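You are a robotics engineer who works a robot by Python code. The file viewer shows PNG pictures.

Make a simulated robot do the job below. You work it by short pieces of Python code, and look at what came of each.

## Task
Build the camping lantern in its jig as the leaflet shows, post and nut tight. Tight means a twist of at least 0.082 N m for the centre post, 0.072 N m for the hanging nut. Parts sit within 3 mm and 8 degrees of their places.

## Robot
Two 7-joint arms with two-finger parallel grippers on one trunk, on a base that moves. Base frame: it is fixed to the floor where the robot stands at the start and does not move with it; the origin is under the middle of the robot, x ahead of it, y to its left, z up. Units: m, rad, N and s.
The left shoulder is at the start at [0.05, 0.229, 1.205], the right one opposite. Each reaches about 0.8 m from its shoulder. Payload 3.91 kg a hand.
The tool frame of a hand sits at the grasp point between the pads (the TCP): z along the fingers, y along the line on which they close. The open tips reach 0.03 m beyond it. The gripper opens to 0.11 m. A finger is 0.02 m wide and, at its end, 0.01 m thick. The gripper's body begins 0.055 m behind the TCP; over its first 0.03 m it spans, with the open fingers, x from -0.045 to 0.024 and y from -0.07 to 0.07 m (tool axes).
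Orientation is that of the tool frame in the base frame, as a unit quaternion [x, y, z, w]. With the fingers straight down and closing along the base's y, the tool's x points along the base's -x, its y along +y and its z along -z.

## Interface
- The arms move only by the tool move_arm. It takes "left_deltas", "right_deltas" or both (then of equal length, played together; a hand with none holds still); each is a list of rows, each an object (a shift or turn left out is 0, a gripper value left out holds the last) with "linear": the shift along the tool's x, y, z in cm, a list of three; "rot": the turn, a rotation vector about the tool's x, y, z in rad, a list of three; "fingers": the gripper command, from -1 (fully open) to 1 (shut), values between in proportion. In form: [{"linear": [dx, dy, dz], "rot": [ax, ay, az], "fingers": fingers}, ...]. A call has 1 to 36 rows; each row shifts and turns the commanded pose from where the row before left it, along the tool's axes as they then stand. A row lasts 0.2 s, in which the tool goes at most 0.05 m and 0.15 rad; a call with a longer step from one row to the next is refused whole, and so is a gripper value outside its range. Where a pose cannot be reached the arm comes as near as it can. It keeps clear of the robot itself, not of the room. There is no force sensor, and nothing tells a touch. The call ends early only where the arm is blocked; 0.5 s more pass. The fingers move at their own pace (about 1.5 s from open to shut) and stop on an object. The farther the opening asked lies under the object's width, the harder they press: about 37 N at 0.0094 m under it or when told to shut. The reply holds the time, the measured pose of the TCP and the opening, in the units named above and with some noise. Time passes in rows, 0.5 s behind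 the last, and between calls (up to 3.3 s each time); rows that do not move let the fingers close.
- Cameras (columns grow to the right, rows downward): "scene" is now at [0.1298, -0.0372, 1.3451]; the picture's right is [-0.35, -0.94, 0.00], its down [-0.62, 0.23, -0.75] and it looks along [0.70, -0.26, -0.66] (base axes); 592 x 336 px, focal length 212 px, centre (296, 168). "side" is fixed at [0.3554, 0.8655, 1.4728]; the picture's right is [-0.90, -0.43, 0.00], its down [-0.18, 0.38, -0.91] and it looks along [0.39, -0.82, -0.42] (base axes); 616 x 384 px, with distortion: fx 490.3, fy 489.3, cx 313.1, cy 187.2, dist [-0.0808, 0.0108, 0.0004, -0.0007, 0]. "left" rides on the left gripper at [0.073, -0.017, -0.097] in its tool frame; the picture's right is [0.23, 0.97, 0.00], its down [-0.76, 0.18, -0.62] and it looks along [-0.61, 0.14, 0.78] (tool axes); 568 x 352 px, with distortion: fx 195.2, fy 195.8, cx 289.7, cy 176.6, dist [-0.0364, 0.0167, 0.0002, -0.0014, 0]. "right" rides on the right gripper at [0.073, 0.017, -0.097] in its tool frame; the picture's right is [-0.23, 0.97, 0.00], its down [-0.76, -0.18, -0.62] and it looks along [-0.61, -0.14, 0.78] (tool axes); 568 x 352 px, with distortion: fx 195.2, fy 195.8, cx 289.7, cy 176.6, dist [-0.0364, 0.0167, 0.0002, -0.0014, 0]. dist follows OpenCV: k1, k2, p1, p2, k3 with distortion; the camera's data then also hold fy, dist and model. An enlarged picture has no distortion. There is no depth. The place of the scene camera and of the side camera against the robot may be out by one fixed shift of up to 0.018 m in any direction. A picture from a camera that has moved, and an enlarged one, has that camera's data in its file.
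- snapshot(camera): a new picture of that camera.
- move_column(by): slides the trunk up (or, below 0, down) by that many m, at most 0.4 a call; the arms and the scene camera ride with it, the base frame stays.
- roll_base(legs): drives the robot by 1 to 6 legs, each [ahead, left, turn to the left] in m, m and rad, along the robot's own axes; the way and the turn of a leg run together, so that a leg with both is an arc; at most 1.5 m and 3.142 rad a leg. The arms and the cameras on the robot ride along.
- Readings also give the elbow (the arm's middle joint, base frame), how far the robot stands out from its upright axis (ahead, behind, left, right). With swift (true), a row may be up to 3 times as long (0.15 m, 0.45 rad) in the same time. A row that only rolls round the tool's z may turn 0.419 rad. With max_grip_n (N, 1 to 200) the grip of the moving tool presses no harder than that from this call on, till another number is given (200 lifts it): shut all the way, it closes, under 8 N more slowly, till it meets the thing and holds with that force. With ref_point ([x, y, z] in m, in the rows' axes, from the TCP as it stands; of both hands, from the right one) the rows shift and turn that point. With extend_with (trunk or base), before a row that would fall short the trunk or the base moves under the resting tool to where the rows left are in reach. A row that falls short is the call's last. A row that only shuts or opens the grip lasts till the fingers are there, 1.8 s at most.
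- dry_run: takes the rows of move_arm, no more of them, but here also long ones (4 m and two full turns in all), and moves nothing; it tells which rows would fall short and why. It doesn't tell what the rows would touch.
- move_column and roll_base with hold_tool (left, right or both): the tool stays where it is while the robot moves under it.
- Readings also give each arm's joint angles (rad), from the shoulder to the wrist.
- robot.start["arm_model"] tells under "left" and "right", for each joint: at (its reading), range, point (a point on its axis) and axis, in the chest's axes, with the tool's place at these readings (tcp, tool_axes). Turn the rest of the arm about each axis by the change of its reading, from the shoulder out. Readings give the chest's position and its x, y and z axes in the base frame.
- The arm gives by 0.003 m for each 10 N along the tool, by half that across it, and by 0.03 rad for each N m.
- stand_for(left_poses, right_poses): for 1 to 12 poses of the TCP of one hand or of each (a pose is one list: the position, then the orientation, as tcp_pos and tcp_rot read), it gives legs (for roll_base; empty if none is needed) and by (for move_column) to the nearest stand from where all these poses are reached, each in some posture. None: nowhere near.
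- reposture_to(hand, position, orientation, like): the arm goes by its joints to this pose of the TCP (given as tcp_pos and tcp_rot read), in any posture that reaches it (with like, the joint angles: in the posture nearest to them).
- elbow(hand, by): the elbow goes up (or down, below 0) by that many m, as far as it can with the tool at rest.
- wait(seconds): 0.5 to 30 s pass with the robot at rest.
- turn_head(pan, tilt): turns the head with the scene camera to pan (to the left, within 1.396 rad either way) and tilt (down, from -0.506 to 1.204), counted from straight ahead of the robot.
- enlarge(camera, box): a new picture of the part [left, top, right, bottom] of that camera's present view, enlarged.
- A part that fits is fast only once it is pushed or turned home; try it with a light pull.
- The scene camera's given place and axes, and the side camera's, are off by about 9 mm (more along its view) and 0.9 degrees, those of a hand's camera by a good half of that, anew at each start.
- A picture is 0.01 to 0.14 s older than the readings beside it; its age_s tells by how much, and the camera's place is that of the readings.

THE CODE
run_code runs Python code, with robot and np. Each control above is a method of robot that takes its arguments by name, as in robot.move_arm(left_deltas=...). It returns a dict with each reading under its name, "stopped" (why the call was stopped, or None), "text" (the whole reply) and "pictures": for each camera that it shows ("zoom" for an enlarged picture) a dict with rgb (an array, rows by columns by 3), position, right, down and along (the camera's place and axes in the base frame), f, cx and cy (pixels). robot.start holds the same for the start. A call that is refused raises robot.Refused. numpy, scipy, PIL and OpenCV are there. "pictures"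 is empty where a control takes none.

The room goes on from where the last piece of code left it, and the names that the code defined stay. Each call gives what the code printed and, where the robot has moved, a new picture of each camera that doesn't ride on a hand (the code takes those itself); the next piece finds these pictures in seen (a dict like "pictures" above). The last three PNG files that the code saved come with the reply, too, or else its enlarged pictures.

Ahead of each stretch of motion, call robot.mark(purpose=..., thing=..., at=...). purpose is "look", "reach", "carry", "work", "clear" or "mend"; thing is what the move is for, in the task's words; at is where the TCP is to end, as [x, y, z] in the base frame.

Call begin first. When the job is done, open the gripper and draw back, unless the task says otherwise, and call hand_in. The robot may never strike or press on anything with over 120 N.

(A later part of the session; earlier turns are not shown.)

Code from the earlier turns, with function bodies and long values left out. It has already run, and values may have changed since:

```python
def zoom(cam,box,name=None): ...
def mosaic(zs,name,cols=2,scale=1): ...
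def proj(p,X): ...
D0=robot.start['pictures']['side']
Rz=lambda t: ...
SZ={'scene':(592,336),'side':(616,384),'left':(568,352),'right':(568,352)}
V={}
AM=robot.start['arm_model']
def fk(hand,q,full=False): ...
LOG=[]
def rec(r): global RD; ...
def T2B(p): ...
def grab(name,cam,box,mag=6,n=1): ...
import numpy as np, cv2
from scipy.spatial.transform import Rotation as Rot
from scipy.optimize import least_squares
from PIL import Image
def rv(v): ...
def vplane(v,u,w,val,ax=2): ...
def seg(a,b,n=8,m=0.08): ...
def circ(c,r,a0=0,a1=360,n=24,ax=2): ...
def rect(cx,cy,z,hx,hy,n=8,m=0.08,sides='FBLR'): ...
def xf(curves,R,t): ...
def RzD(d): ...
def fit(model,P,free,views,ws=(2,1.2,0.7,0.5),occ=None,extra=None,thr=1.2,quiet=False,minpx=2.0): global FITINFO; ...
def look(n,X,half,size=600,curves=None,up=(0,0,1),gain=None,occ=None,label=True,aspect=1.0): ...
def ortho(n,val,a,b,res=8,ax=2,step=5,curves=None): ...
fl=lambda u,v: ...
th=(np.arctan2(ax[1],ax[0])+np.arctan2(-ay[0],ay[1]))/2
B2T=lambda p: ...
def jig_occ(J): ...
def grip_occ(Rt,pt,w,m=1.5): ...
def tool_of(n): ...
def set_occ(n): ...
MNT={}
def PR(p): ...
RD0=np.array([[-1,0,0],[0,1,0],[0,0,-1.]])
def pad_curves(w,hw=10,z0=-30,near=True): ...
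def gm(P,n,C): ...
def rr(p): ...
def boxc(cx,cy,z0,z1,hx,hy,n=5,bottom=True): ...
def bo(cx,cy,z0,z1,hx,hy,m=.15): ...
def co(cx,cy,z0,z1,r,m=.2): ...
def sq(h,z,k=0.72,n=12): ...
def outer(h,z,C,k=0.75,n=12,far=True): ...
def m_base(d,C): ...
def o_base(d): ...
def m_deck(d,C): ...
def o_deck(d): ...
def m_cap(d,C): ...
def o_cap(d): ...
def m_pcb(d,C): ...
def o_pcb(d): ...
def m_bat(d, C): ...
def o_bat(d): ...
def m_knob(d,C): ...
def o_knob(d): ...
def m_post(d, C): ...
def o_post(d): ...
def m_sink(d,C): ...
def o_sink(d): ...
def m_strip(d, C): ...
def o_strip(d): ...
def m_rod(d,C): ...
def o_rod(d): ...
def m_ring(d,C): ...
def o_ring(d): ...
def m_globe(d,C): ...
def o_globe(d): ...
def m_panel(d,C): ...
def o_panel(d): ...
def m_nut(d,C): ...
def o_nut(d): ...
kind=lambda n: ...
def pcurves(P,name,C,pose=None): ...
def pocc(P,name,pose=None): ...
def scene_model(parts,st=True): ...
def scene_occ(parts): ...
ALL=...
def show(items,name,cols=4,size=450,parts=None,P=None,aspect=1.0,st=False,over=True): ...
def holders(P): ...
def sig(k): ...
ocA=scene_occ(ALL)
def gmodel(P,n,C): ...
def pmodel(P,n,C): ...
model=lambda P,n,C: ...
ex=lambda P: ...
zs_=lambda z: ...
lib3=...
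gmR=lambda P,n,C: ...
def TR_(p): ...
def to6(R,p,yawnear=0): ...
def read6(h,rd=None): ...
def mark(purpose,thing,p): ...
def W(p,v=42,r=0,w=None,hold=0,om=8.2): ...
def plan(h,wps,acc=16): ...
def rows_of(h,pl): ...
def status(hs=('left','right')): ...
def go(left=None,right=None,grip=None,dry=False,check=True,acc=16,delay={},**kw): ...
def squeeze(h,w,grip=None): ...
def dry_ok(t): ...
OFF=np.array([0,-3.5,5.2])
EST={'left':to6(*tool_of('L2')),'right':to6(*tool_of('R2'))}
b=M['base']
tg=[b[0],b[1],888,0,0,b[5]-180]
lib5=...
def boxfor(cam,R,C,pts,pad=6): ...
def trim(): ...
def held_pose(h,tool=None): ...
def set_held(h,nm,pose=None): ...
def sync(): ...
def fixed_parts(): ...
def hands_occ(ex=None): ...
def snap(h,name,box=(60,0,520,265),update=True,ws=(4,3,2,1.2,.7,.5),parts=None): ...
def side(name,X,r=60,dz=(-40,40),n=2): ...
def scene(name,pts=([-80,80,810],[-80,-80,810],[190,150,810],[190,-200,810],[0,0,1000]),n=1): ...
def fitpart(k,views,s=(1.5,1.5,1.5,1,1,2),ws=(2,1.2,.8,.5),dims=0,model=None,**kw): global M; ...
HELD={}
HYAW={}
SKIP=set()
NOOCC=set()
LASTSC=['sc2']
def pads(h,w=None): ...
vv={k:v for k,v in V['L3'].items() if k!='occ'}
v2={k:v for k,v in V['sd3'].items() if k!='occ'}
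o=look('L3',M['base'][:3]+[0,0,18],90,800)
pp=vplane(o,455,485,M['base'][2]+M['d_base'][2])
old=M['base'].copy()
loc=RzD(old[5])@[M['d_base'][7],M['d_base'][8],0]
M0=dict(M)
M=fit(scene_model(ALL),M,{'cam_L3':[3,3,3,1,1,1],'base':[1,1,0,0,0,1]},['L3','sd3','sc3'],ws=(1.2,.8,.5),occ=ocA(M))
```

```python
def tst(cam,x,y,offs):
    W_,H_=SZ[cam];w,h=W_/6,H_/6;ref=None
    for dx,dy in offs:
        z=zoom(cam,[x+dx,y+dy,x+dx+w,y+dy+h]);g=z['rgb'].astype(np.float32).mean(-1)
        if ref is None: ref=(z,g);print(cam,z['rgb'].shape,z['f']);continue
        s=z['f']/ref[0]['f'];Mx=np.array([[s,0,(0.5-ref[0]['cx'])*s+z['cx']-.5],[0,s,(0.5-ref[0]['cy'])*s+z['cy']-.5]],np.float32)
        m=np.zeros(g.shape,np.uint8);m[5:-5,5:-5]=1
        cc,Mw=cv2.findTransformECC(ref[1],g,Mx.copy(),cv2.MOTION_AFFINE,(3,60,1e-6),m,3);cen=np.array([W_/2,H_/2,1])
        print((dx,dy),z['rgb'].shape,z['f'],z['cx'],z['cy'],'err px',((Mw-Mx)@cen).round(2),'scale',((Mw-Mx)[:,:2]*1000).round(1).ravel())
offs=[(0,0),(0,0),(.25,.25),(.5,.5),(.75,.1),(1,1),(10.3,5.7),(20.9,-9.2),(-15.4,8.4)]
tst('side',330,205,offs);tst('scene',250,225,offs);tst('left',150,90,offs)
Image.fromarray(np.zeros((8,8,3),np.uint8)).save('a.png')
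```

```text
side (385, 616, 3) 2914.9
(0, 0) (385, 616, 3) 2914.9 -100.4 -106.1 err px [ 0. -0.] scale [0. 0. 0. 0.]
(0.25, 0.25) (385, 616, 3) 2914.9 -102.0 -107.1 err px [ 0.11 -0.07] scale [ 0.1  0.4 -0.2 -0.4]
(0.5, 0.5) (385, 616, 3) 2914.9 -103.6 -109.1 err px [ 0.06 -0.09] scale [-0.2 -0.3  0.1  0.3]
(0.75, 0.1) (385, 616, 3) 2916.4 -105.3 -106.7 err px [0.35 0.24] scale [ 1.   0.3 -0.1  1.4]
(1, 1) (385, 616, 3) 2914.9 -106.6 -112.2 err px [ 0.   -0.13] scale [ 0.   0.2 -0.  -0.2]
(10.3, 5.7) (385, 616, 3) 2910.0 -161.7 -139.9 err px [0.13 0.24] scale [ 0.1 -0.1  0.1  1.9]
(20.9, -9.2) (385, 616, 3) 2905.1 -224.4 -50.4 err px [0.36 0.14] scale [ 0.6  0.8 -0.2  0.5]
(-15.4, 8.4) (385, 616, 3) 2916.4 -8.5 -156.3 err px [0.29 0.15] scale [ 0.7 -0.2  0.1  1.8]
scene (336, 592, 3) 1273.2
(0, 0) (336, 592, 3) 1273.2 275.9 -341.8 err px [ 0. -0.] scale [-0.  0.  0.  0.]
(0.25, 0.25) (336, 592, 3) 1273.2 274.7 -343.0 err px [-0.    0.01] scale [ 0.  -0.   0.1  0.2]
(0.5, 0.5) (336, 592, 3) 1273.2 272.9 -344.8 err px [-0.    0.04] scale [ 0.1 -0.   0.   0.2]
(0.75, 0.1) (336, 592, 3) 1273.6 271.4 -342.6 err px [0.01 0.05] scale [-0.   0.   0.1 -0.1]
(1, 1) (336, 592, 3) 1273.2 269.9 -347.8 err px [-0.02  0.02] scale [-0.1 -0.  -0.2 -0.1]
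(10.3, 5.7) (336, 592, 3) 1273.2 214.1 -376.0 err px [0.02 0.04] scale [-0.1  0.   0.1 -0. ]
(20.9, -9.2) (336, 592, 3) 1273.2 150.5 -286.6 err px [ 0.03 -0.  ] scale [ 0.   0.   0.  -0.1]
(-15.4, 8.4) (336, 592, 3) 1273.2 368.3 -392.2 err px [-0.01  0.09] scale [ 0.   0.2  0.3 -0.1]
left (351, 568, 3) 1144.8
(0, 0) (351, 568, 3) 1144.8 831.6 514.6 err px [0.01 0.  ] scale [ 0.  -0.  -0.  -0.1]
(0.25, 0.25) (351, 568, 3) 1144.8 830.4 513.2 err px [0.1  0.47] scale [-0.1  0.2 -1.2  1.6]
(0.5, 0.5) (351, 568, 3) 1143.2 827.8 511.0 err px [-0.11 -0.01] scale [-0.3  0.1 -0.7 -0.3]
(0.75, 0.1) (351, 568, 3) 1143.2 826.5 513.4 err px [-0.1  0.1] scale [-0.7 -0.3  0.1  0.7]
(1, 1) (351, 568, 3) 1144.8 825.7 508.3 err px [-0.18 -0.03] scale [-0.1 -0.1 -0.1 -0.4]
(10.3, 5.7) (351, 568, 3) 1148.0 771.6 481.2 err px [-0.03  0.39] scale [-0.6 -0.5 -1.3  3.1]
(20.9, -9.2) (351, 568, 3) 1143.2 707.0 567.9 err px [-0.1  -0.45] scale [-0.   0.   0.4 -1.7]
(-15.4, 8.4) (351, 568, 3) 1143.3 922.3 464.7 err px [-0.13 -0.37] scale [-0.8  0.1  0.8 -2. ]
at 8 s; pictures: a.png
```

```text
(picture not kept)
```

```python
lib5+=r'''
def side(name,X=(0,0,870),n=2,refit=True,r=0):
    s=V['sd2'];X=np.array(X[:3],float);v=grab(name,'side',boxfor('side',s['R'],s['C'],[X+[a,b,z] for a in(r,-r) for b in(r,-r) for z in(r*.6,-r*.6)]),n=n);v.update(R=s['R'],C=s['C'],occ=hands_occ(),piv=X);sync();trim()
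    if refit:
        fit(scene_model(fixed_parts()),M,{'cam_'+name:[.3,.3,.3,.4,.4,.4]},[name],ws=(1.2,.8,.6),occ=scene_occ([k for k in ALL if k not in NOOCC])(M));print(name,FITINFO['cam']['cam_'+name].round(2))
    return v
def show(items,name,cols=4,size=450,parts=None,P=None,aspect=1.0,st=False,over=True,up=(0,0,1),more=None):
    P=P or M;ims=[];ps=parts if parts is not None else ALL;oc=scene_occ([k for k in ALL if k not in NOOCC])(P)
    for n,X,hw in items:
        if isinstance(X,str): X=P[X][:3]+PR(P[X])@[0,0,{'post':65,'strip':45,'sink':40,'rod':60,'globe':52,'base':18,'bat':0}.get(kind(X),8)]
        u=up if V[n]['cam'] not in MNT else -tool_of(n)[0]@[.6,0,.8]
        ims.append(look(n,X,hw,size,(lambda C:scene_model(ps,st)(P,n,C)+(more or [])) if over else None,occ=oc,aspect=aspect,up=u))
    mosaic(ims,name,min(cols,len(ims)))
def blank(): Image.fromarray(np.zeros((8,8,3),np.uint8)).save('a.png')
'''
open('vlib5.py','w').write(lib5);exec(lib5)
EST['left']=to6(*tool_of('L3'));b=M['base'];yw=b[5]-180
mark('reach','lantern base',[b[0],b[1],851])
e=EST['left']
go(left=[W([(e[0]+b[0])/2,(e[1]+b[1])/2,893,0,0,yw],r=10,v=15),W([b[0],b[1],890,0,0,yw],r=5,v=12),W([b[0],b[1],851,0,0,yw],v=15)])
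snap('left','L4');fitpart('base',['L4'],s=(1,1,0,0,0,1))
show([('L4','base',70)],'a.png',1,700)
```

```text
left est [  1.04 155.29 851.     0.     0.     2.72] read-est [-0.4  0.1 -1.1  0.   0.  -0. ] w 0.0283 q [1.288, 0.798, -1.873, 2.115, -2.021, 1.258, -1.667] elb [ -60.  433. 1141.]
t 9.6 trunk [-0.425, 0.078]
L4 n=343/355 med=0.10mm
L4 tool [  1.3  155.26 851.54   0.02  -0.     2.84] vs dead reckoning [ 0.26 -0.04  0.54  0.02 -0.    0.11] sd [0.38 0.91 0.32 0.03 0.03 0.04]
L4 n=138/138 med=0.13mm
base [  1.01 155.26 804.56   0.     0.   182.67] change [-0.04 -0.03  0.    0.    0.   -0.05] sd [0.05 0.04 0.09]
at 10 s; pictures: scene, side, a.png
```

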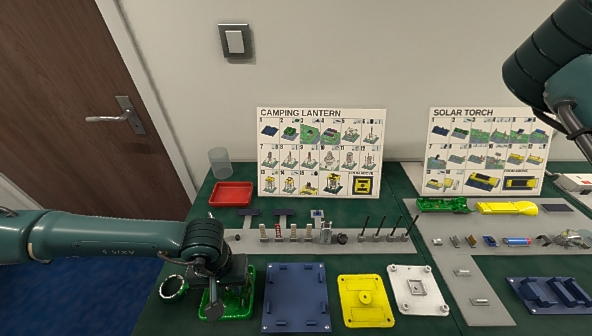

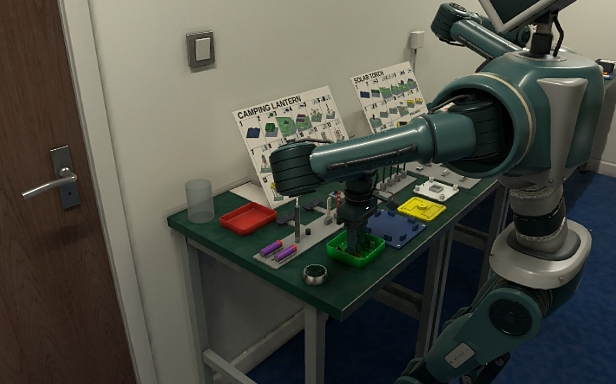

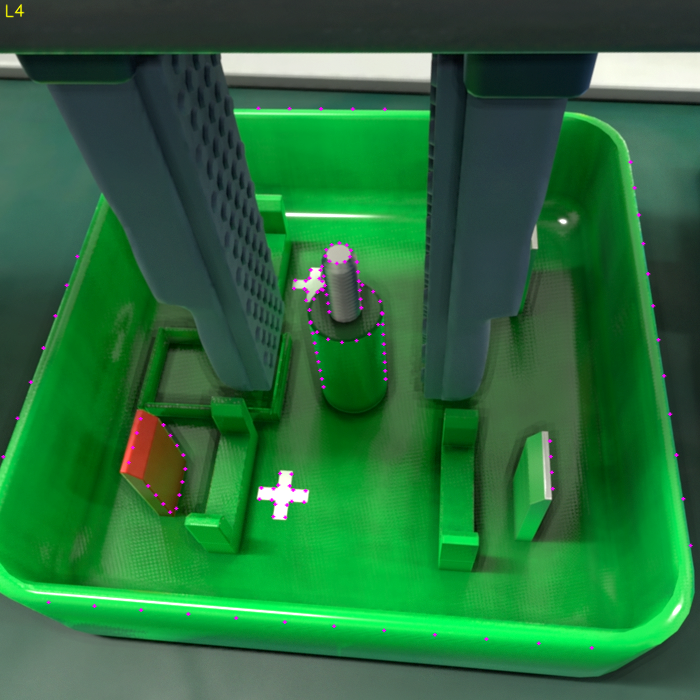

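```python
def tool_for(h,pose):
    nm,Rr,pr=HELD[h];Rt=PR(pose)@Rr.T;return to6(Rt,np.array(pose[:3])-Rt@pr,pose[5]-HYAW[h])
def up(p,dz): q=np.array(p,float);q[2]+=dz;return q
def atz(p,z): q=np.array(p,float);q[2]=z;return q
lib5+=r'''
def tool_for(h,pose):
    nm,Rr,pr=HELD[h];Rt=PR(pose)@Rr.T;return to6(Rt,np.array(pose[:3])-Rt@pr,pose[5]-HYAW[h])
def up(p,dz): q=np.array(p,float);q[2]+=dz;return q
def atz(p,z): q=np.array(p,float);q[2]=z;return q
'''
open('vlib5.py','w').write(lib5)
squeeze('left',0,grip=30)
set_held('left','base')
hv=tool_for('left',[0,0,833,0,0,360]);print(hv)
mark('carry','lantern base',atz(hv,859.5))
e=EST['left'].copy()
go(left=[W(atz(e,890),r=14,v=18),W(atz(hv,890),r=6),W(hv,v=10)])
snap('left','L5');side('sd5')
fitpart('base',['L5','sd5']);set_held('left','base')
show([('L5','base',95),('sd5','base',110)],'a.png',2,750,st=True)
```

```text
left width 0.0129 t 10.5
in hand base origin in tool [ 0.3   0.01 46.98] tilt of its axis in tool (deg) [-0.    0.02] yaw-rel 179.84
[ -0.2945   0.0192 879.9787  -0.0179   0.0016 180.1626]
left est [ -0.29   0.02 879.98  -0.02   0.   180.16] read-est [-0.2  0.4 -0.2 -0.4  0.3 -0. ] w 0.0129 q [1.007, 0.311, -1.471, 1.911, -2.1, 1.662, 1.555] elb [ -21.  300. 1053.]
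t 16.2 trunk [-0.425, 0.078]
L5 n=360/398 med=0.10mm
L5 tool [  0.23   0.04 879.85  -0.35   0.22 180.23] vs dead reckoning [ 0.52  0.03 -0.13 -0.33  0.21  0.07] sd [0.37 0.73 0.24 0.04 0.05 0.07]
sd5 n=621/692 med=0.17mm
sd5 [-0.14 -0.06  0.02 -0.3   0.21  0.03]
L5 n=99/99 med=0.11mm  sd5 n=81/84 med=0.18mm
base [  0.02  -0.32 833.13  -0.32   0.67 360.2 ] change [-0.32 -0.07  0.26  0.02  0.45  0.13] sd [0.08 0.05 0.07 0.09 0.11 0.09]
in hand base origin in tool [-0.03  0.08 46.72] tilt of its axis in tool (deg) [0.45 0.03] yaw-rel 179.97
at 16 s; pictures: scene, side, a.png
```

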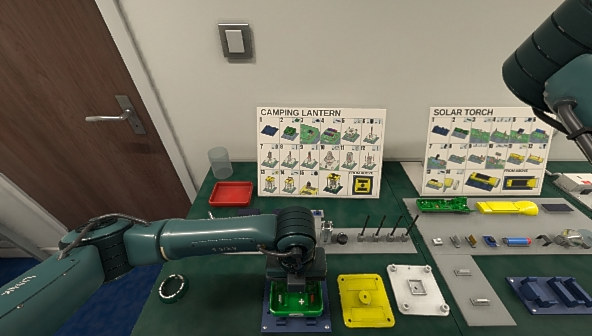

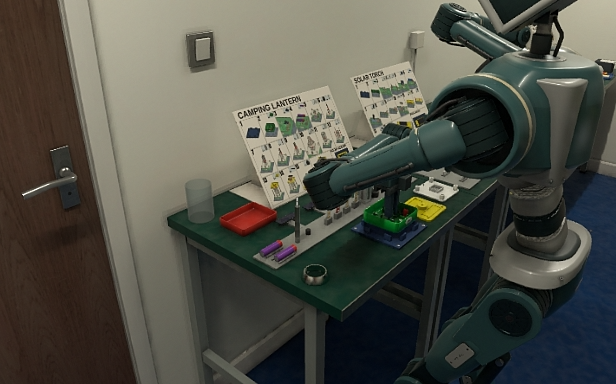

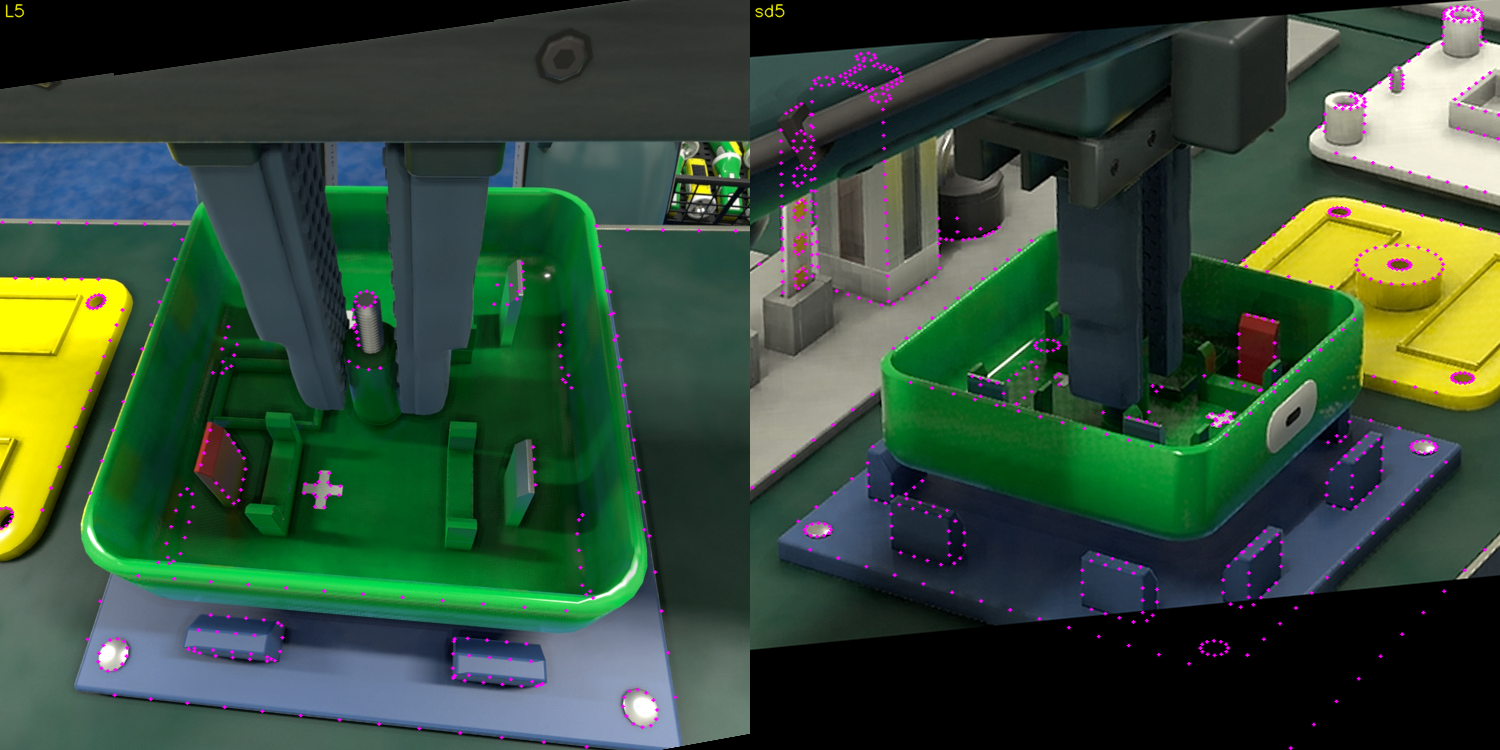

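```python
lib3=lib3.replace("return [co(0,0,0,zb,rb),","return [bo(0,0,0,zf-.3,h-2,h-2),co(0,0,0,zb,rb),");open('vlib3.py','w').write(lib3);exec(lib3)
tg=tool_for('left',[0,0,812.5-1.0,0,0,360]);print(tg)
go(left=[W(up(tg,17),v=6,r=2),W(tg,v=6)])
snap('left','L6',update=False);side('sd6',(0,0,850))
fitpart('base',['L6','sd6'])
show([('L6','base',95),('sd6','base',110)],'a.png',2,600,st=True)
```

```text
[ -0.34     0.1045 858.2212  -0.0346  -0.4523 180.0318]
left est [ -0.34   0.1  858.22  -0.03  -0.45 180.03] read-est [-0.1  1.4  1.   0.2  0.4  0.2] w 0.0129 q [0.983, 0.307, -1.504, 1.878, -2.145, 1.627, 1.545] elb [ -27.  299. 1046.]
t 17.2 trunk [-0.425, 0.078]
L6 n=341/346 med=0.10mm
L6 tool [  0.06   0.23 859.12   0.05  -0.31 180.25] vs dead reckoning [0.4  0.12 0.9  0.09 0.14 0.22] sd [0.4  0.82 0.24 0.03 0.04 0.07]
sd6 n=470/553 med=0.14mm
sd6 [ 0.09 -0.    0.09  0.01 -0.09 -0.06]
L6 n=103/103 med=0.13mm  sd6 n=82/84 med=0.15mm
base [  0.26   0.24 812.45   0.13   0.59 360.13] change [0.26 0.24 0.95 0.13 0.59 0.13] sd [0.08 0.06 0.07 0.1  0.11 0.1 ]
at 17 s; pictures: scene, side, a.png
```

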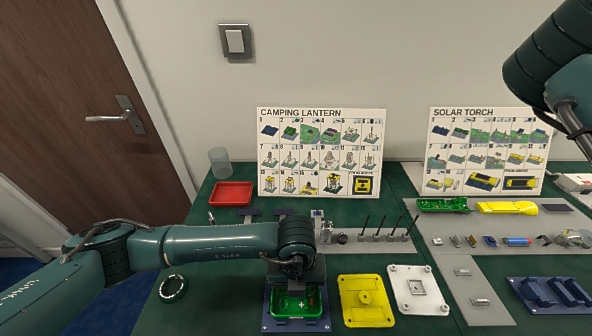

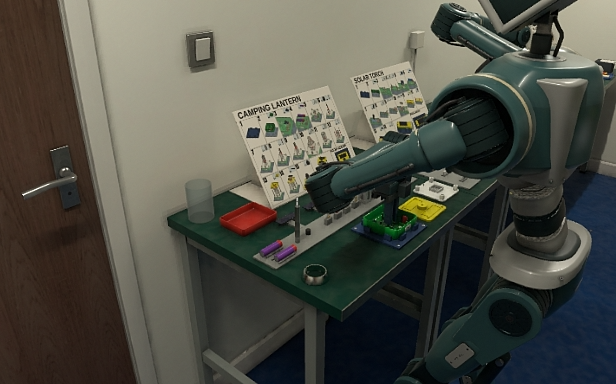

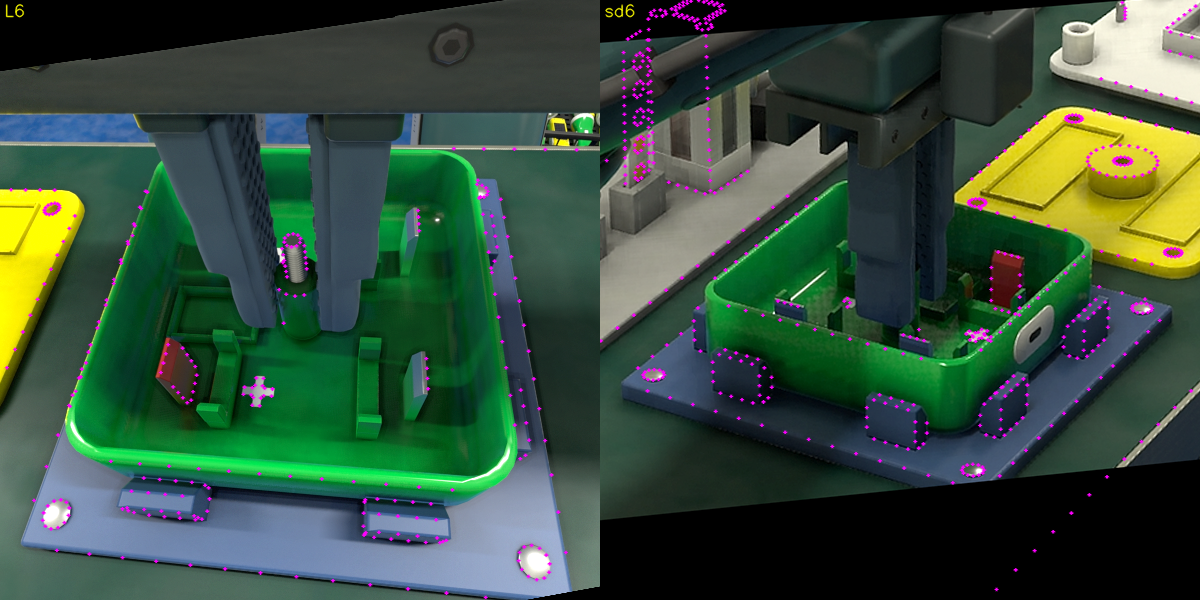

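```python
lib6=r'''
def chestT(): return np.array([CH0[0],CH0[1],CH0[2]+(0.078-RD['trunk travel left (down, up)'][1])*1000])
def fkT(h,q,dz=0):
    p,R,pts,axs=fk(h,q,True);Q=RzD(CHYAW);o=chestT()+[0,0,dz];return Q@p*1000+o,Q@R,pts@Q.T*1000+o
def ik(h,p6,ez=None,q0=None,dz=0):
    lo,hi=np.array(AM[h]['range']).T;q0=np.array(RD[h+'_joint angles'] if q0 is None else q0,float);lo=lo.copy();hi=hi.copy();lo[6]=-9;hi[6]=9
    def r(q):
        p,R,pts=fkT(h,q,dz);return np.r_[p-p6[:3],Rot.from_matrix(R@TR_(p6).T).as_rotvec()*200,0 if ez is None else (pts[3,2]-ez)*0.02,(q-q0)*0.05]
    s=least_squares(r,np.clip(q0,lo+1e-3,hi-1e-3),bounds=(lo,hi));p,R,pts=fkT(h,s.x,dz);return s.x.round(2),pts[3].round(0),round(float(np.abs(s.fun[:6]).max()),1)
'''
open('vlib6.py','w').write(lib6);exec(lib6)
CH0=np.mean([B2T(l['chest position'])+OFF for l in LOG[2:]],0);CHYAW=-0.3;print(CH0,fkT('left',RD['left_joint angles'])[0],fkT('right',RD['right_joint angles'])[0])
for ez in(1050,1150,1250,1350):
    print(ez,'L jig 270',ik('left',np.array([26,7,856,0,0,270.]),ez,q0=[1,.3,-1.5,1.9,-2.1,1.6,3]),'L bat',ik('left',np.array([119,290,848,0,0,270.]),ez,q0=[1,.3,-1.5,1.9,-2.1,1.6,2]))
    print(ez,'R pcb',ik('right',np.array([235,-73,845,0,0,-90.]),ez,q0=[1,.3,-1.5,1.,-2.1,1.6,0]),'R jig',ik('right',np.array([0,-34,850,0,0,-90.]),ez,q0=[1,.3,-1.5,1.9,-2.1,1.6,0]))
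M['base'][3:5]=0;M['base'][2]=812.5
zf=812.5+M['d_base'][2]
mosaic([ortho('L6',zf,(-5,50),(-55,0),12,step=2),ortho('L6',zf+4,(-5,50),(-55,0),12,step=2),ortho('L6',zf+16,(-5,50),(-55,0),12,step=2)],'a.png',3)
```

```text
[-329.8828   -2.4637 1211.1571] [  0.1543   0.5831 860.2597] [ -81.8389 -532.2404 1083.2629]
1050 L jig 270 (array([ 1.  ,  0.32, -1.49,  1.8 , -2.12,  1.59,  3.03]), array([ -24.,  303., 1050.]), 0.0) L bat (array([ 0.66,  0.86, -0.87,  1.67, -2.12,  1.57,  2.19]), array([-135.,  450., 1050.]), 0.0)
1050 R pcb (array([ 0.99,  0.07, -0.97,  0.89, -2.35,  1.57, -0.94]), array([ -16., -238., 1050.]), 0.0) R jig (array([ 0.99,  0.39, -1.54,  1.91, -2.14,  1.57, -0.06]), array([ -35., -332., 1050.]), 0.0)
1150 L jig 270 (array([ 1.39,  0.27, -1.92,  1.8 , -1.84,  1.24,  3.19]), array([  19.,  289., 1150.]), 0.0) L bat (array([ 1.26,  0.97, -1.71,  1.67, -1.8 ,  1.2 ,  2.34]), array([ -95.,  469., 1150.]), 0.0)
1150 R pcb (array([ 1.39,  0.12, -1.92,  0.89, -1.47,  1.17, -0.8 ]), array([  23., -252., 1150.]), 0.0) R jig (array([ 1.39,  0.32, -1.96,  1.91, -1.9 ,  1.22,  0.11]), array([  12., -314., 1150.]), 0.0)
1250 L jig 270 (array([ 1.74,  0.06, -2.31,  1.8 , -1.55,  0.82,  3.25]), array([  30.,  228., 1250.]), 0.0) L bat (array([ 1.8 ,  0.75, -2.52,  1.67, -1.43,  0.78,  2.36]), array([ -45.,  427., 1250.]), 0.0)
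1250 R pcb (array([ 1.62, -0.06, -2.57,  0.89, -0.76,  0.9 , -0.95]), array([  28., -204., 1210.]), 0.0) R jig (array([ 1.74,  0.09, -2.34,  1.91, -1.67,  0.8 ,  0.22]), array([  27., -248., 1250.]), 0.0)
1350 L jig 270 (array([ 1.95, -0.19, -2.57,  1.8 , -1.22,  0.5 ,  3.15]), array([   9.,  157., 1306.]), 0.0) L bat (array([ 1.83,  0.72, -2.57,  1.67, -1.4 ,  0.74,  2.35]), array([ -41.,  421., 1256.]), 0.0)
1350 R pcb (array([ 1.62, -0.06, -2.57,  0.89, -0.76,  0.9 , -0.95]), array([  28., -204., 1210.]), 0.1) R jig (array([ 1.93, -0.14, -2.57,  1.91, -1.45,  0.49,  0.21]), array([  11., -178., 1304.]), 0.0)
at 17 s; pictures: a.png
```

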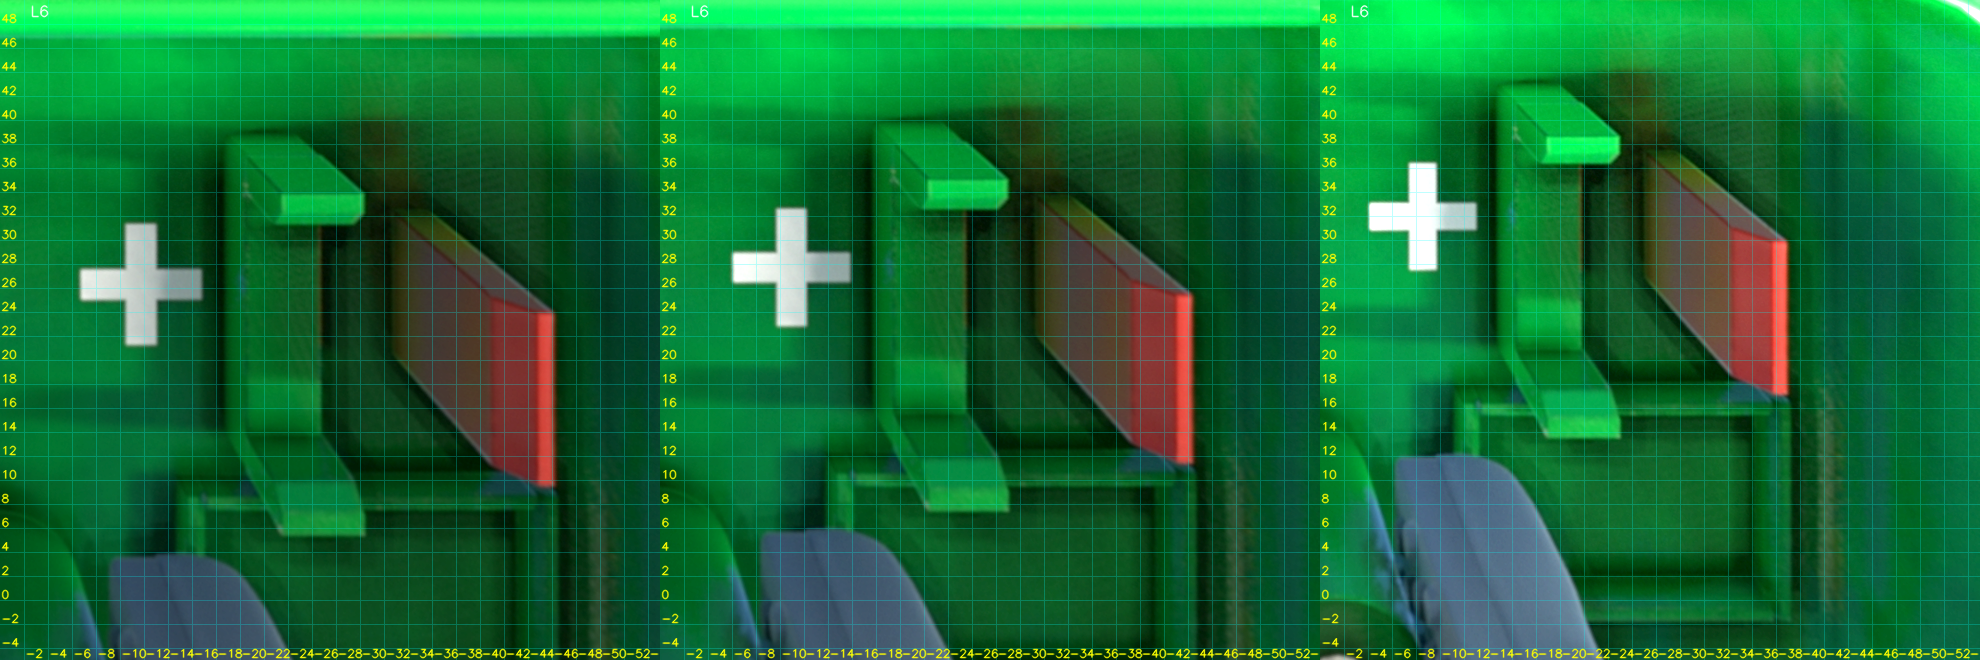

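```python
M['base_a']=old.copy();M['base_b']=np.array([1.03,155.28,804.56,0,0,182.7]);M['base_c']=M['base'].copy()
bp={'sc2':'base_a','sc1':'base_a','L0':'base_a','sd2':'base_a','L3':'base_b','L4':'base_b','sc3':'base_b','L6':'base_c','sd6':'base_c'}
def inner(d,zf):
    yc,hx,hy,t,hp,cy0,cy1,ci,co_,hc,hs,yr,yro,ys,yso,zc=d;cs=rect(0,yc,zf,hx,hy,8,.15)+rect(0,yc,zf+hp,hx+t,hy+t,8,.15)+rect(0,yc,zf,hx+t,hy+t,8,.15)
    for sx in(1,-1):
        for sy in(1,-1):
            for a in(1,-1):
                x=sx*26+a*co_;cs+=[seg((x,sy*cy0,zf+hc),(x,sy*cy1,zf+hc),3,.2)]+[seg((x,sy*y,zf),(x,sy*y,zf+hc),4,.15) for y in(cy0,cy1)]+[seg((sx*26+a*ci,sy*y,zf+hs),(sx*26+a*ci,sy*y,zf+hc-3),3,.2) for y in(cy0,cy1)]
            cs+=[seg((sx*26-6,sy*y,zf+z),(sx*26+6,sy*y,zf+z),4,.1) for y in(cy0,cy1) for z in(0,hs)]
        for yi,yo in((yr,yro),(ys,yso)):
            cs+=[seg((sx*26-6,y,zf),(sx*26+6,y,zf),4,.15) for y in(yi,yo)]+[seg((sx*26-6,yo,zf+zc),(sx*26+6,yo,zf+zc),4,.15),seg((sx*26-6,yi,zf+zc-4),(sx*26+6,yi,zf+zc-4),4,.15)]+[seg((sx*26+a*6,y,zf),(sx*26+a*6,y,zf+zc-4),5,.1) for a in(1,-1) for y in(yi,yo)]
    return cs
def inner_occ(d,zf):
    yc,hx,hy,t,hp,cy0,cy1,ci,co_,hc,hs,yr,yro,ys,yso,zc=d;o=[bo(a*(hx+t/2),yc,zf,zf+hp-1,t/2,hy+t) for a in(1,-1)]+[bo(0,yc+a*(hy+t/2),zf,zf+hp-1,hx+t,t/2) for a in(1,-1)]
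    for sx in(1,-1):
        for sy in(1,-1):
            o+=[bo(sx*26,sy*(cy0+cy1)/2,zf,zf+hs,co_,(cy1-cy0)/2)]+[bo(sx*26+a*(ci+co_)/2,sy*(cy0+cy1)/2,zf,zf+hc-1,(co_-ci)/2,(cy1-cy0)/2) for a in(1,-1)]
        o+=[bo(sx*26,(a+b_)/2,zf,zf+zc-3,6,abs(a-b_)/2) for a,b_ in((yr,yro),(ys,yso))]
    return o
M['inn']=np.array([-28,8.6,13.5,1.6,4,18.6,24.6,9.4,12.4,15,4,-33,-36,33,36,23.])
imod=lambda P,n,C:xf(inner(P['inn'],P['d_base'][2]),PR(P[bp[n]]),P[bp[n]][:3])
iocc=lambda P,n:pocc(P,'base',P[bp[n]])+[(t,PR(P[bp[n]])@Q,PR(P[bp[n]])@c_+P[bp[n]][:3],s_) for t,Q,c_,s_ in inner_occ(P['inn'],P['d_base'][2])]
for n in bp: V[n]['occ_keep']=V[n].get('occ',[])
M=fit(imod,M,{'inn':1.0},list(bp),ws=(1.2,.9,.6,.4),occ=iocc,thr=.8);print(M['inn'].round(2),M['d_base'].round(2))
mosaic([look(n,M[bp[n]][:3]+PR(M[bp[n]])@X_,32,600,imod(M,n,0),occ=iocc(M,n)) for n,X_ in(('L3',[10,-28,10]),('L6',[22,-22,12]),('L4',[26,22,12]))],'a.png',3)
```

```text
sc2 n=313/321 med=0.14mm  sc1 n=287/293 med=0.23mm  L0 n=189/195 med=0.29mm  sd2 n=168/182 med=0.16mm  L3 n=280/306 med=0.07mm  L4 n=175/184 med=0.08mm  sc3 n=219/231 med=0.14mm  L6 n=189/189 med=0.09mm  sd6 n=125/132 med=0.24mm
[-28.01   8.41  13.24   1.7    3.93  19.02  25.01   9.71  12.44  16.51   6.57 -33.09 -36.12  33.09  36.17  23.18] [ 54.89  31.82   4.37   6.71  31.64   2.95  48.41  26.03 -12.13 -33.02  34.33  27.34]
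at 17 s; pictures: a.png
```

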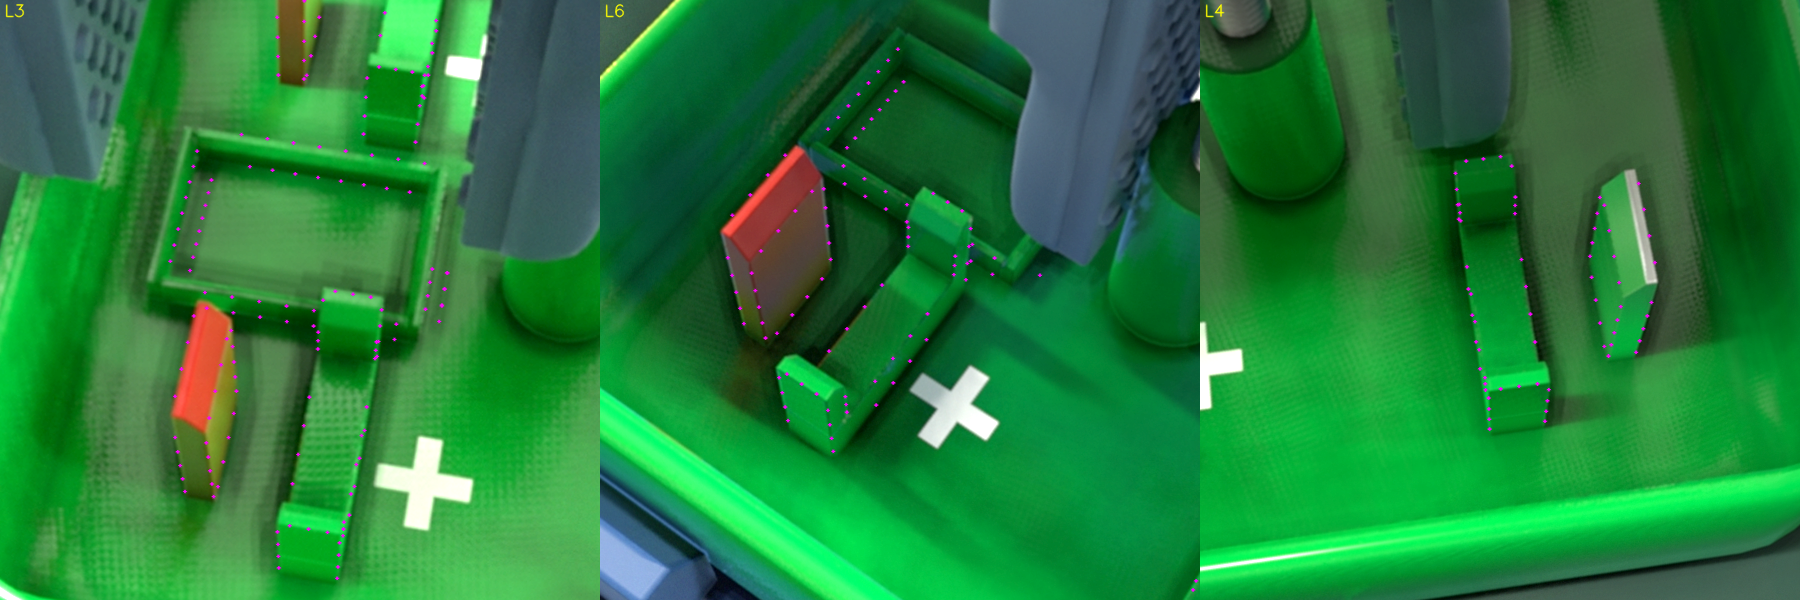

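```python
M['inn'][0]=-30.2;M['inn'][10]=5.5
M=fit(imod,M,{'inn':1.0},list(bp),ws=(1.2,.9,.6,.4),occ=iocc,thr=.8);print(M['inn'].round(2))
mosaic([look(n,M[bp[n]][:3]+PR(M[bp[n]])@X_,hw,600,imod(M,n,0),occ=iocc(M,n)) for n,X_,hw in(('L3',[0,-30,6],24),('sd2',[26,22,12],24),('L0',[-26,-22,12],24))],'a.png',3)
```

```text
sc2 n=316/323 med=0.11mm  sc1 n=288/295 med=0.21mm  L0 n=192/195 med=0.23mm  sd2 n=174/176 med=0.13mm  L3 n=303/308 med=0.08mm  L4 n=173/174 med=0.06mm  sc3 n=216/227 med=0.12mm  L6 n=189/189 med=0.09mm  sd6 n=128/130 med=0.18mm
[-30.09   8.3   13.19   1.85   3.81  19.03  25.     9.73  12.54  16.79   6.68 -33.09 -36.12  33.08  36.17  23.21]
at 17 s; pictures: a.png
```

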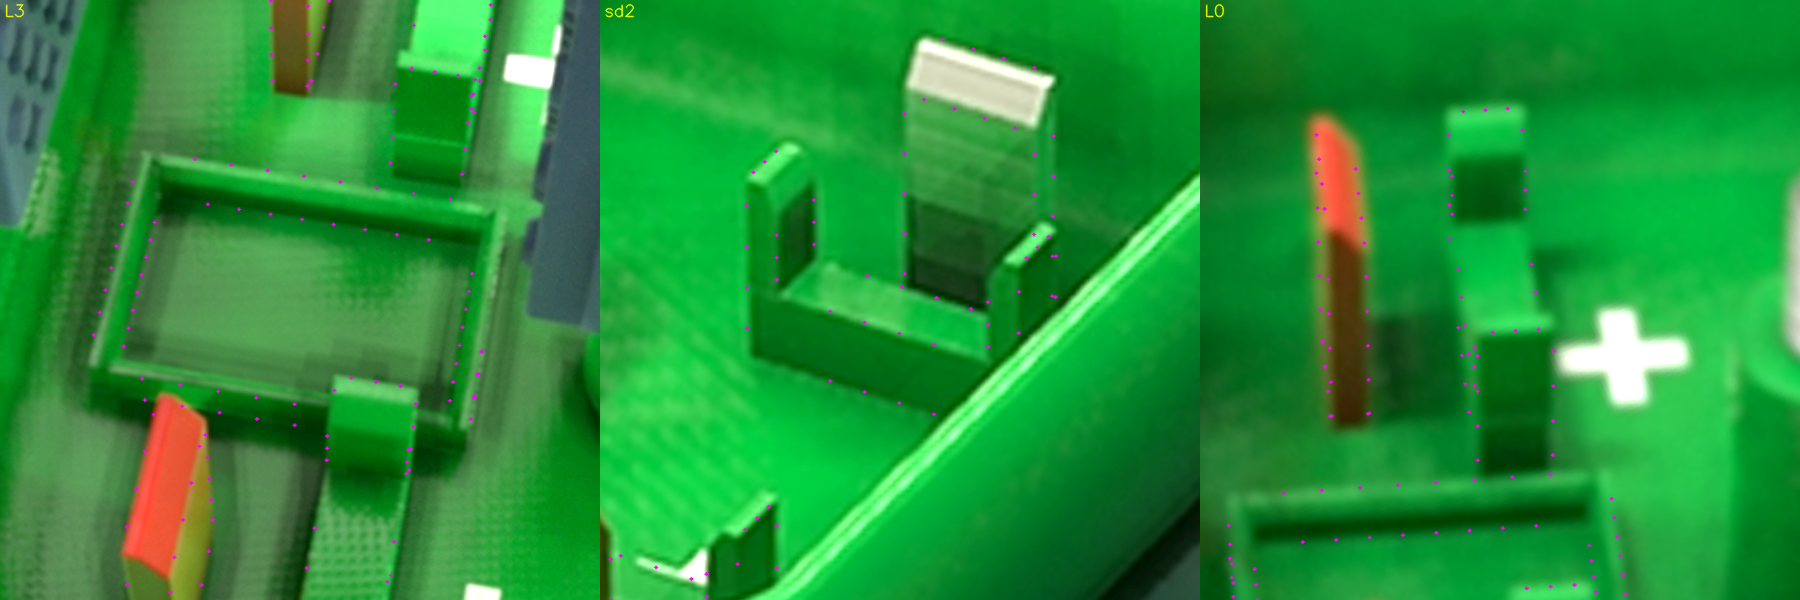

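```python
lib6+=r'''
def _boxpts(x,y,z,st=5):
    g=[np.linspace(a,b,max(2,int(np.ceil(abs(b-a)/st))+1)) for a,b in(x,y,z)];G=np.stack(np.meshgrid(*g,indexing='ij'),-1);m=np.zeros(G.shape[:3],bool);m[[0,-1]]=True;m[:,[0,-1]]=True;m[:,:,[0,-1]]=True;return G[m]
_F=np.vstack([_boxpts((-10,10),(0,10),(2,30),2.5),_boxpts((-10.5,10.5),(0,14),(-43,2),4),_boxpts((-14,14),(0,16),(-62,-43),5)])
_u=np.random.default_rng(0).normal(size=(250,3));_u/=np.linalg.norm(_u,axis=1)[:,None]
_B=np.vstack([_boxpts((-45,24),(-70,70),(-85,-55),5),_boxpts((-47,40),(-72,72),(-125,-85),8)]+[circ((0,0,z),50,n=30) for z in range(-240,-120,10)])
def hand_pts(h,w): return np.vstack([_F+[0,w/2,0],_F*[1,-1,1]-[0,w/2,0],_B,np.array([83,-17 if h=='left' else 17,-103])+23*_u])
def sdf(X,o):
    t,R,c,s=o;q=(X-c)@R
    d=np.abs(q)-np.array(s) if t=='box' else np.stack([np.hypot(q[:,0],q[:,1])-s[0],np.abs(q[:,2])-s[1]],1)
    return np.linalg.norm(np.maximum(d,0),axis=1)+np.minimum(d.max(1),0)
def world_occ():
    Wd={k:pocc(M,k) for k in ALL if k not in [HELD[h][0] for h in HELD]}
    if 'globe' in Wd: p=M['globe'];Wd['globe']=[co(p[0],p[1],p[2],p[2]+M['d_globe'][1],M['d_globe'][0],0)]
    if 'ring' in Wd: p=M['ring'];Wd['ring']+=[co(p[0],p[1],p[2],p[2]+3,M['d_ring'][2],0)]
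    if 'nut' in Wd: p=M['nut'];Wd['nut']+=[co(p[0],p[1],p[2],p[2]+36,12,0)]
    if 'base' in Wd: p=M['base'];Wd['inner']=[(t,PR(p)@Q,PR(p)@c_+p[:3],s_) for t,Q,c_,s_ in inner_occ(M['inn'],M['d_base'][2])]
    x,y,z,yaw,lean,w,hh=M['leaf'];R=RzD(yaw)@rv([0,np.radians(lean),0])
    Wd.update(jig=jig_occ(M['jig'])+[bo(0,0,800,812.5,75,75,0)],holders=holders(M),table=[bo(200,-300,770,804.6,302,655,0)],tray=[bo(140,0,800,810.2,40,335,0)],leaf=[('box',R,np.array([x,y,z])+R@[1,-w/2,hh/2],(1,w/2,hh/2))],redtray=[bo(315,222,804,829,50,68,0)],wall=[bo(600,0,0,2000,100,2000,0)])
    return Wd
def clear(h,wps,lim=15,wmax=None):
    pl=[(EST[h],RD[h+'_width']*1000)]+plan(h,wps);Wd=world_occ();best={};wa=RD[h+'_width']*1000
    hp=None
    if h in HELD:
        nm,Rr,pr=HELD[h];k=kind(nm);hp=np.vstack(globals()['m_'+k](M['d_'+k],np.array([500.,300,200]))+globals()['m_'+k](M['d_'+k],np.array([-300.,500,200])))@Rr.T+pr
    for i in range(1,len(pl)):
        (a,_),(b,wc)=pl[i-1],pl[i];n=max(1,int(np.linalg.norm((b-a)*[1,1,1,2,2,2])/6))
        if h in HELD: wc=max(wc,RD[h+'_width']*1000)
        for t in np.arange(1,n+1)/n:
            wa+=np.clip(wc-wa,-14/n,14/n);p=a+(b-a)*t;R=TR_(p)
            for tag,L in(('',hand_pts(h,wa)),('held-',hp)):
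                if L is None: continue
                X=L@R.T+p[:3];X=X[X[:,2]<1130]
                if not len(X): continue
                lo,hi=X.min(0)-lim,X.max(0)+lim
                for k,os_ in Wd.items():
                    for o in os_:
                        rad=np.linalg.norm(o[3]) 
                        if np.any(o[2]+rad<lo) or np.any(o[2]-rad>hi): continue
                        d=sdf(X,o).min()
                        if d<lim and d<best.get(tag+k,(99,))[0]: best[tag+k]=(round(float(d),1),i)
    print(h,len(pl)-1,'rows; clearances (mm,row):',best);return best
'''
open('vlib6.py','w').write(lib6);exec(lib6)
HELD.pop('left');M['base']=M['base_c'].copy()
def bat_grip(p,yo=6.5,dz=-0.5,lean=-20):
    g=np.array([0,0,0,lean,0,90+p[5]]);g[:3]=np.array(p[:3])+[0,yo,dz]-TR_(g)@[0,0,30];return g
gb=bat_grip(M['bat1']);print(gb)
e=EST['left'].copy()
wl=[W(e,w=26,hold=1),W(atz(e,925),v=25,r=25),W([75,270,940,-20,0,95],r=30),W(up(gb,70),r=15),W(up(gb,20),v=20)]
p=M['pcb'];gp=np.array([p[0],p[1],845.7,0,0,p[5]])
wr=[W([150,-200,1000,0,0,0],r=70,w=20),W(atz(gp,940),r=30),W(up(gp,12),v=22)]
clear('left',wl);clear('right',wr)
go(left=wl,right=wr,dry=True)
blank()
```

```text
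[119.127  299.7213 847.3898 -20.       0.      90.0749]
left 21 rows; clearances (mm,row): {'base': (6.3, 1), 'inner': (3.2, 2), 'bat1': (12.1, 21)}
right 20 rows; clearances (mm,row): {'pcb': (8.6, 20)}
DRY 21 rows: right hand would fall short: row 8, 9, 10, 11, 12, 13, 14, 15, 16, 17 (row 8: the arm would meet the robot's body; short by 0.017 m and 0.0 rad; another posture of the arm reaches the last pose; with extend_with the robot looks for a place from which the rows are in reach)
at 17 s; pictures: scene, side, a.png
```

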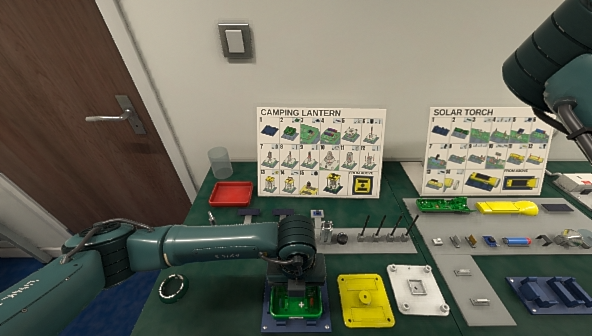

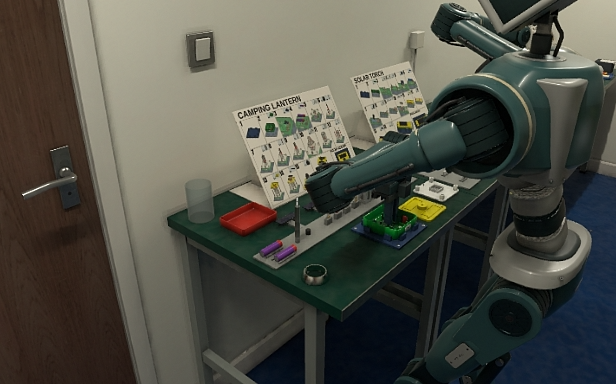

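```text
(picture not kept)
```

```python
mark('clear','lantern base',atz(e,925))
go(left=wl)
snap('left','L7');fitpart('bat1',['L7'],s=(1,1,0,0,0,1))
show([('L7','bat1',70)],'a.png',1,600)
q0=np.array(RD['right_joint angles'])
for tgt in ([60,-250,1060,0,0,0],[150,-200,1040,0,0,0],[200,-120,1020,0,0,0]):
    tgt=np.array(tgt,float)
    for like in([1.3,.4,-1.5,1.5,-1.8,1.4,-2],[1.3,.4,-1.5,1.5,1.3,-1.4,1.1]):
        q1,el,er=ik('right',tgt,1150,q0=like);a=fkT('right',q0)[0];P_=[fkT('right',q0+(q1-q0)*t) for t in np.linspace(0,1,21)];u=(tgt[:3]-a)/np.linalg.norm(tgt[:3]-a)
        print(tgt[:3],q1,er,'dev',max(np.linalg.norm(np.cross(p[0]-a,u)) for p in P_).round(0),'minz',min(p[0][2] for p in P_).round(0),'maxx',max(p[0][0] for p in P_).round(0),'elbow minz',min(p[2][3,2] for p in P_).round(0))
```

```text
left est [119.13 299.72 867.39 -20.     0.    90.07] read-est [-0.5 -0.2  2.5  0.2 -0.2  0.3] w 0.0257 q [0.99, 1.1, -1.307, 1.616, -1.518, 1.164, -1.15] elb [-141.  492. 1127.]
t 22.0 trunk [-0.425, 0.078]
L7 n=303/336 med=0.09mm
L7 tool [119.79 299.87 869.34 -19.71  -0.    90.32] vs dead reckoning [ 0.67  0.15  1.95  0.29 -0.    0.24] sd [1.63 0.62 0.39 0.03 0.05 0.09]
L7 n=67/72 med=0.05mm
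bat1 [119.15 282.97 819.7    0.     0.     0.06] change [ 0.02  0.01  0.    0.    0.   -0.01] sd [0.05 0.06 0.14]
[  60. -250. 1060.] [ 1.18  0.98 -0.96  2.08 -1.63  1.92 -2.12] 0.0 dev 437.0 minz 1062.0 maxx 60.0 elbow minz 1151.0
[  60. -250. 1060.] [ 1.18  0.98 -0.96  2.08  1.51 -1.91  1.02] 0.0 dev 619.0 minz 1062.0 maxx 127.0 elbow minz 1151.0
[ 150. -200. 1040.] [ 1.29  0.7  -1.12  1.7  -1.76  1.85 -2.22] 0.0 dev 488.0 minz 1042.0 maxx 151.0 elbow minz 1151.0
[ 150. -200. 1040.] [ 1.29  0.7  -1.12  1.7   1.38 -1.85  0.92] 0.0 dev 653.0 minz 1042.0 maxx 207.0 elbow minz 1151.0
[ 200. -120. 1020.] [ 1.34  0.41 -1.21  1.39 -1.84  1.79 -2.23] 0.0 dev 522.0 minz 1021.0 maxx 201.0 elbow minz 1151.0
[ 200. -120. 1020.] [ 1.34  0.41 -1.21  1.39  1.3  -1.79  0.91] 0.0 dev 674.0 minz 1021.0 maxx 250.0 elbow minz 1151.0
at 22 s; pictures: scene, side, a.png
```

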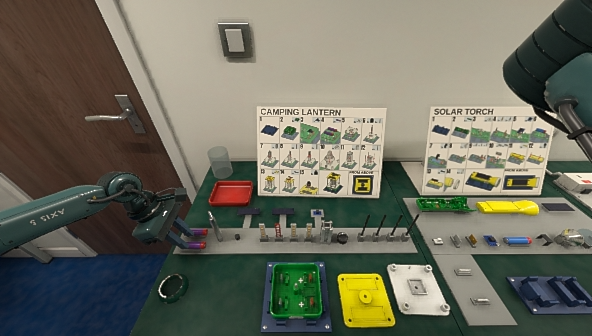

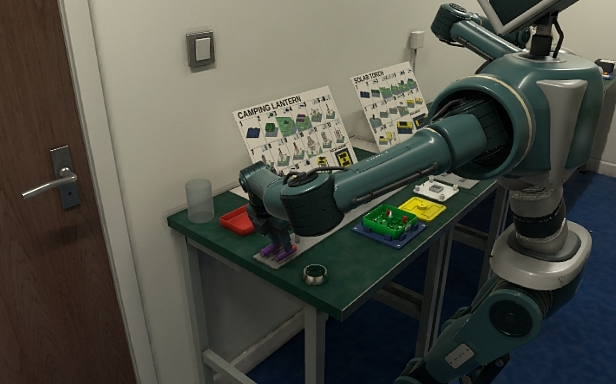

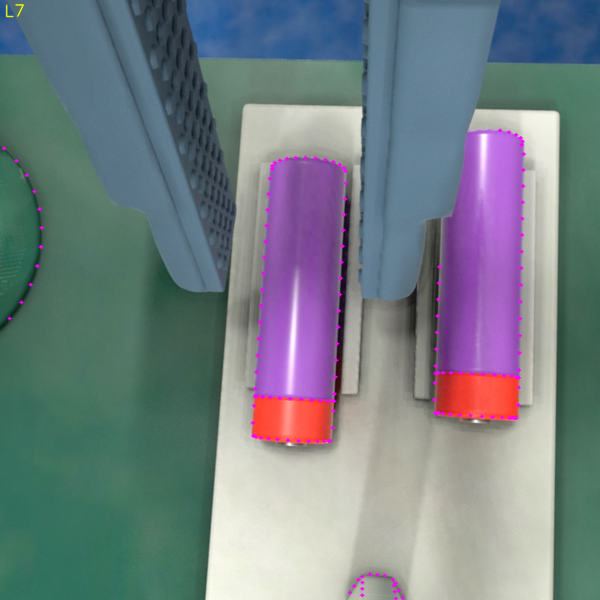

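```python
lib6+=r'''
def repose(h,p6,like):
    p6=np.array(p6,float);R=Rz(th)@TR_(p6)
    r=rec(robot.reposture_to(hand=h,position=[float(x) for x in T2B((p6[:3]-OFF)/1000)],orientation=[float(x) for x in Rot.from_matrix(R).as_quat()],like=[float(x) for x in like]));EST[h]=p6.copy();status([h]);return r
'''
open('vlib6.py','w').write(lib6);exec(lib6)
tgt=np.array([110,-200,1030,0,0,0.]);q1,el,er=ik('right',tgt,1200,q0=[1.3,.4,-1.5,1.5,-1.8,1.4,-2]);print(q1,el,er)
mark('reach','circuit board',gp)
try:
    r=repose('right',tgt,q1);print(r['text'][:200])
except robot.Refused as ex_: print('refused',ex_)
blank()
```

```text
[ 1.51  0.83 -1.47  1.88 -1.59  1.64 -2.1 ] [ -58. -448. 1200.] 0.0
right est [ 110. -200. 1030.    0.    0.    0.] read-est [ 0.6  0.2 -1.2  0.2 -0.1 -0.2] w 0.1099 q [1.466, 0.827, -1.426, 1.878, -1.614, 1.656, -2.1] elb [ -62. -448. 1198.]
t 30.0 trunk [-0.425, 0.078]
time: 30.0
left_tcp_pos: [0.8433, 0.01, 0.8648]
left_tcp_rot: [-0.601, 0.781, -0.105, -0.136]
left_width: 0.0257
left_joint angles: [0.97, 1.091, -1.3, 1.606, -1.527, 1.157, -1.155]
left_elbow: [0.642
at 30 s; pictures: scene, side, a.png
```

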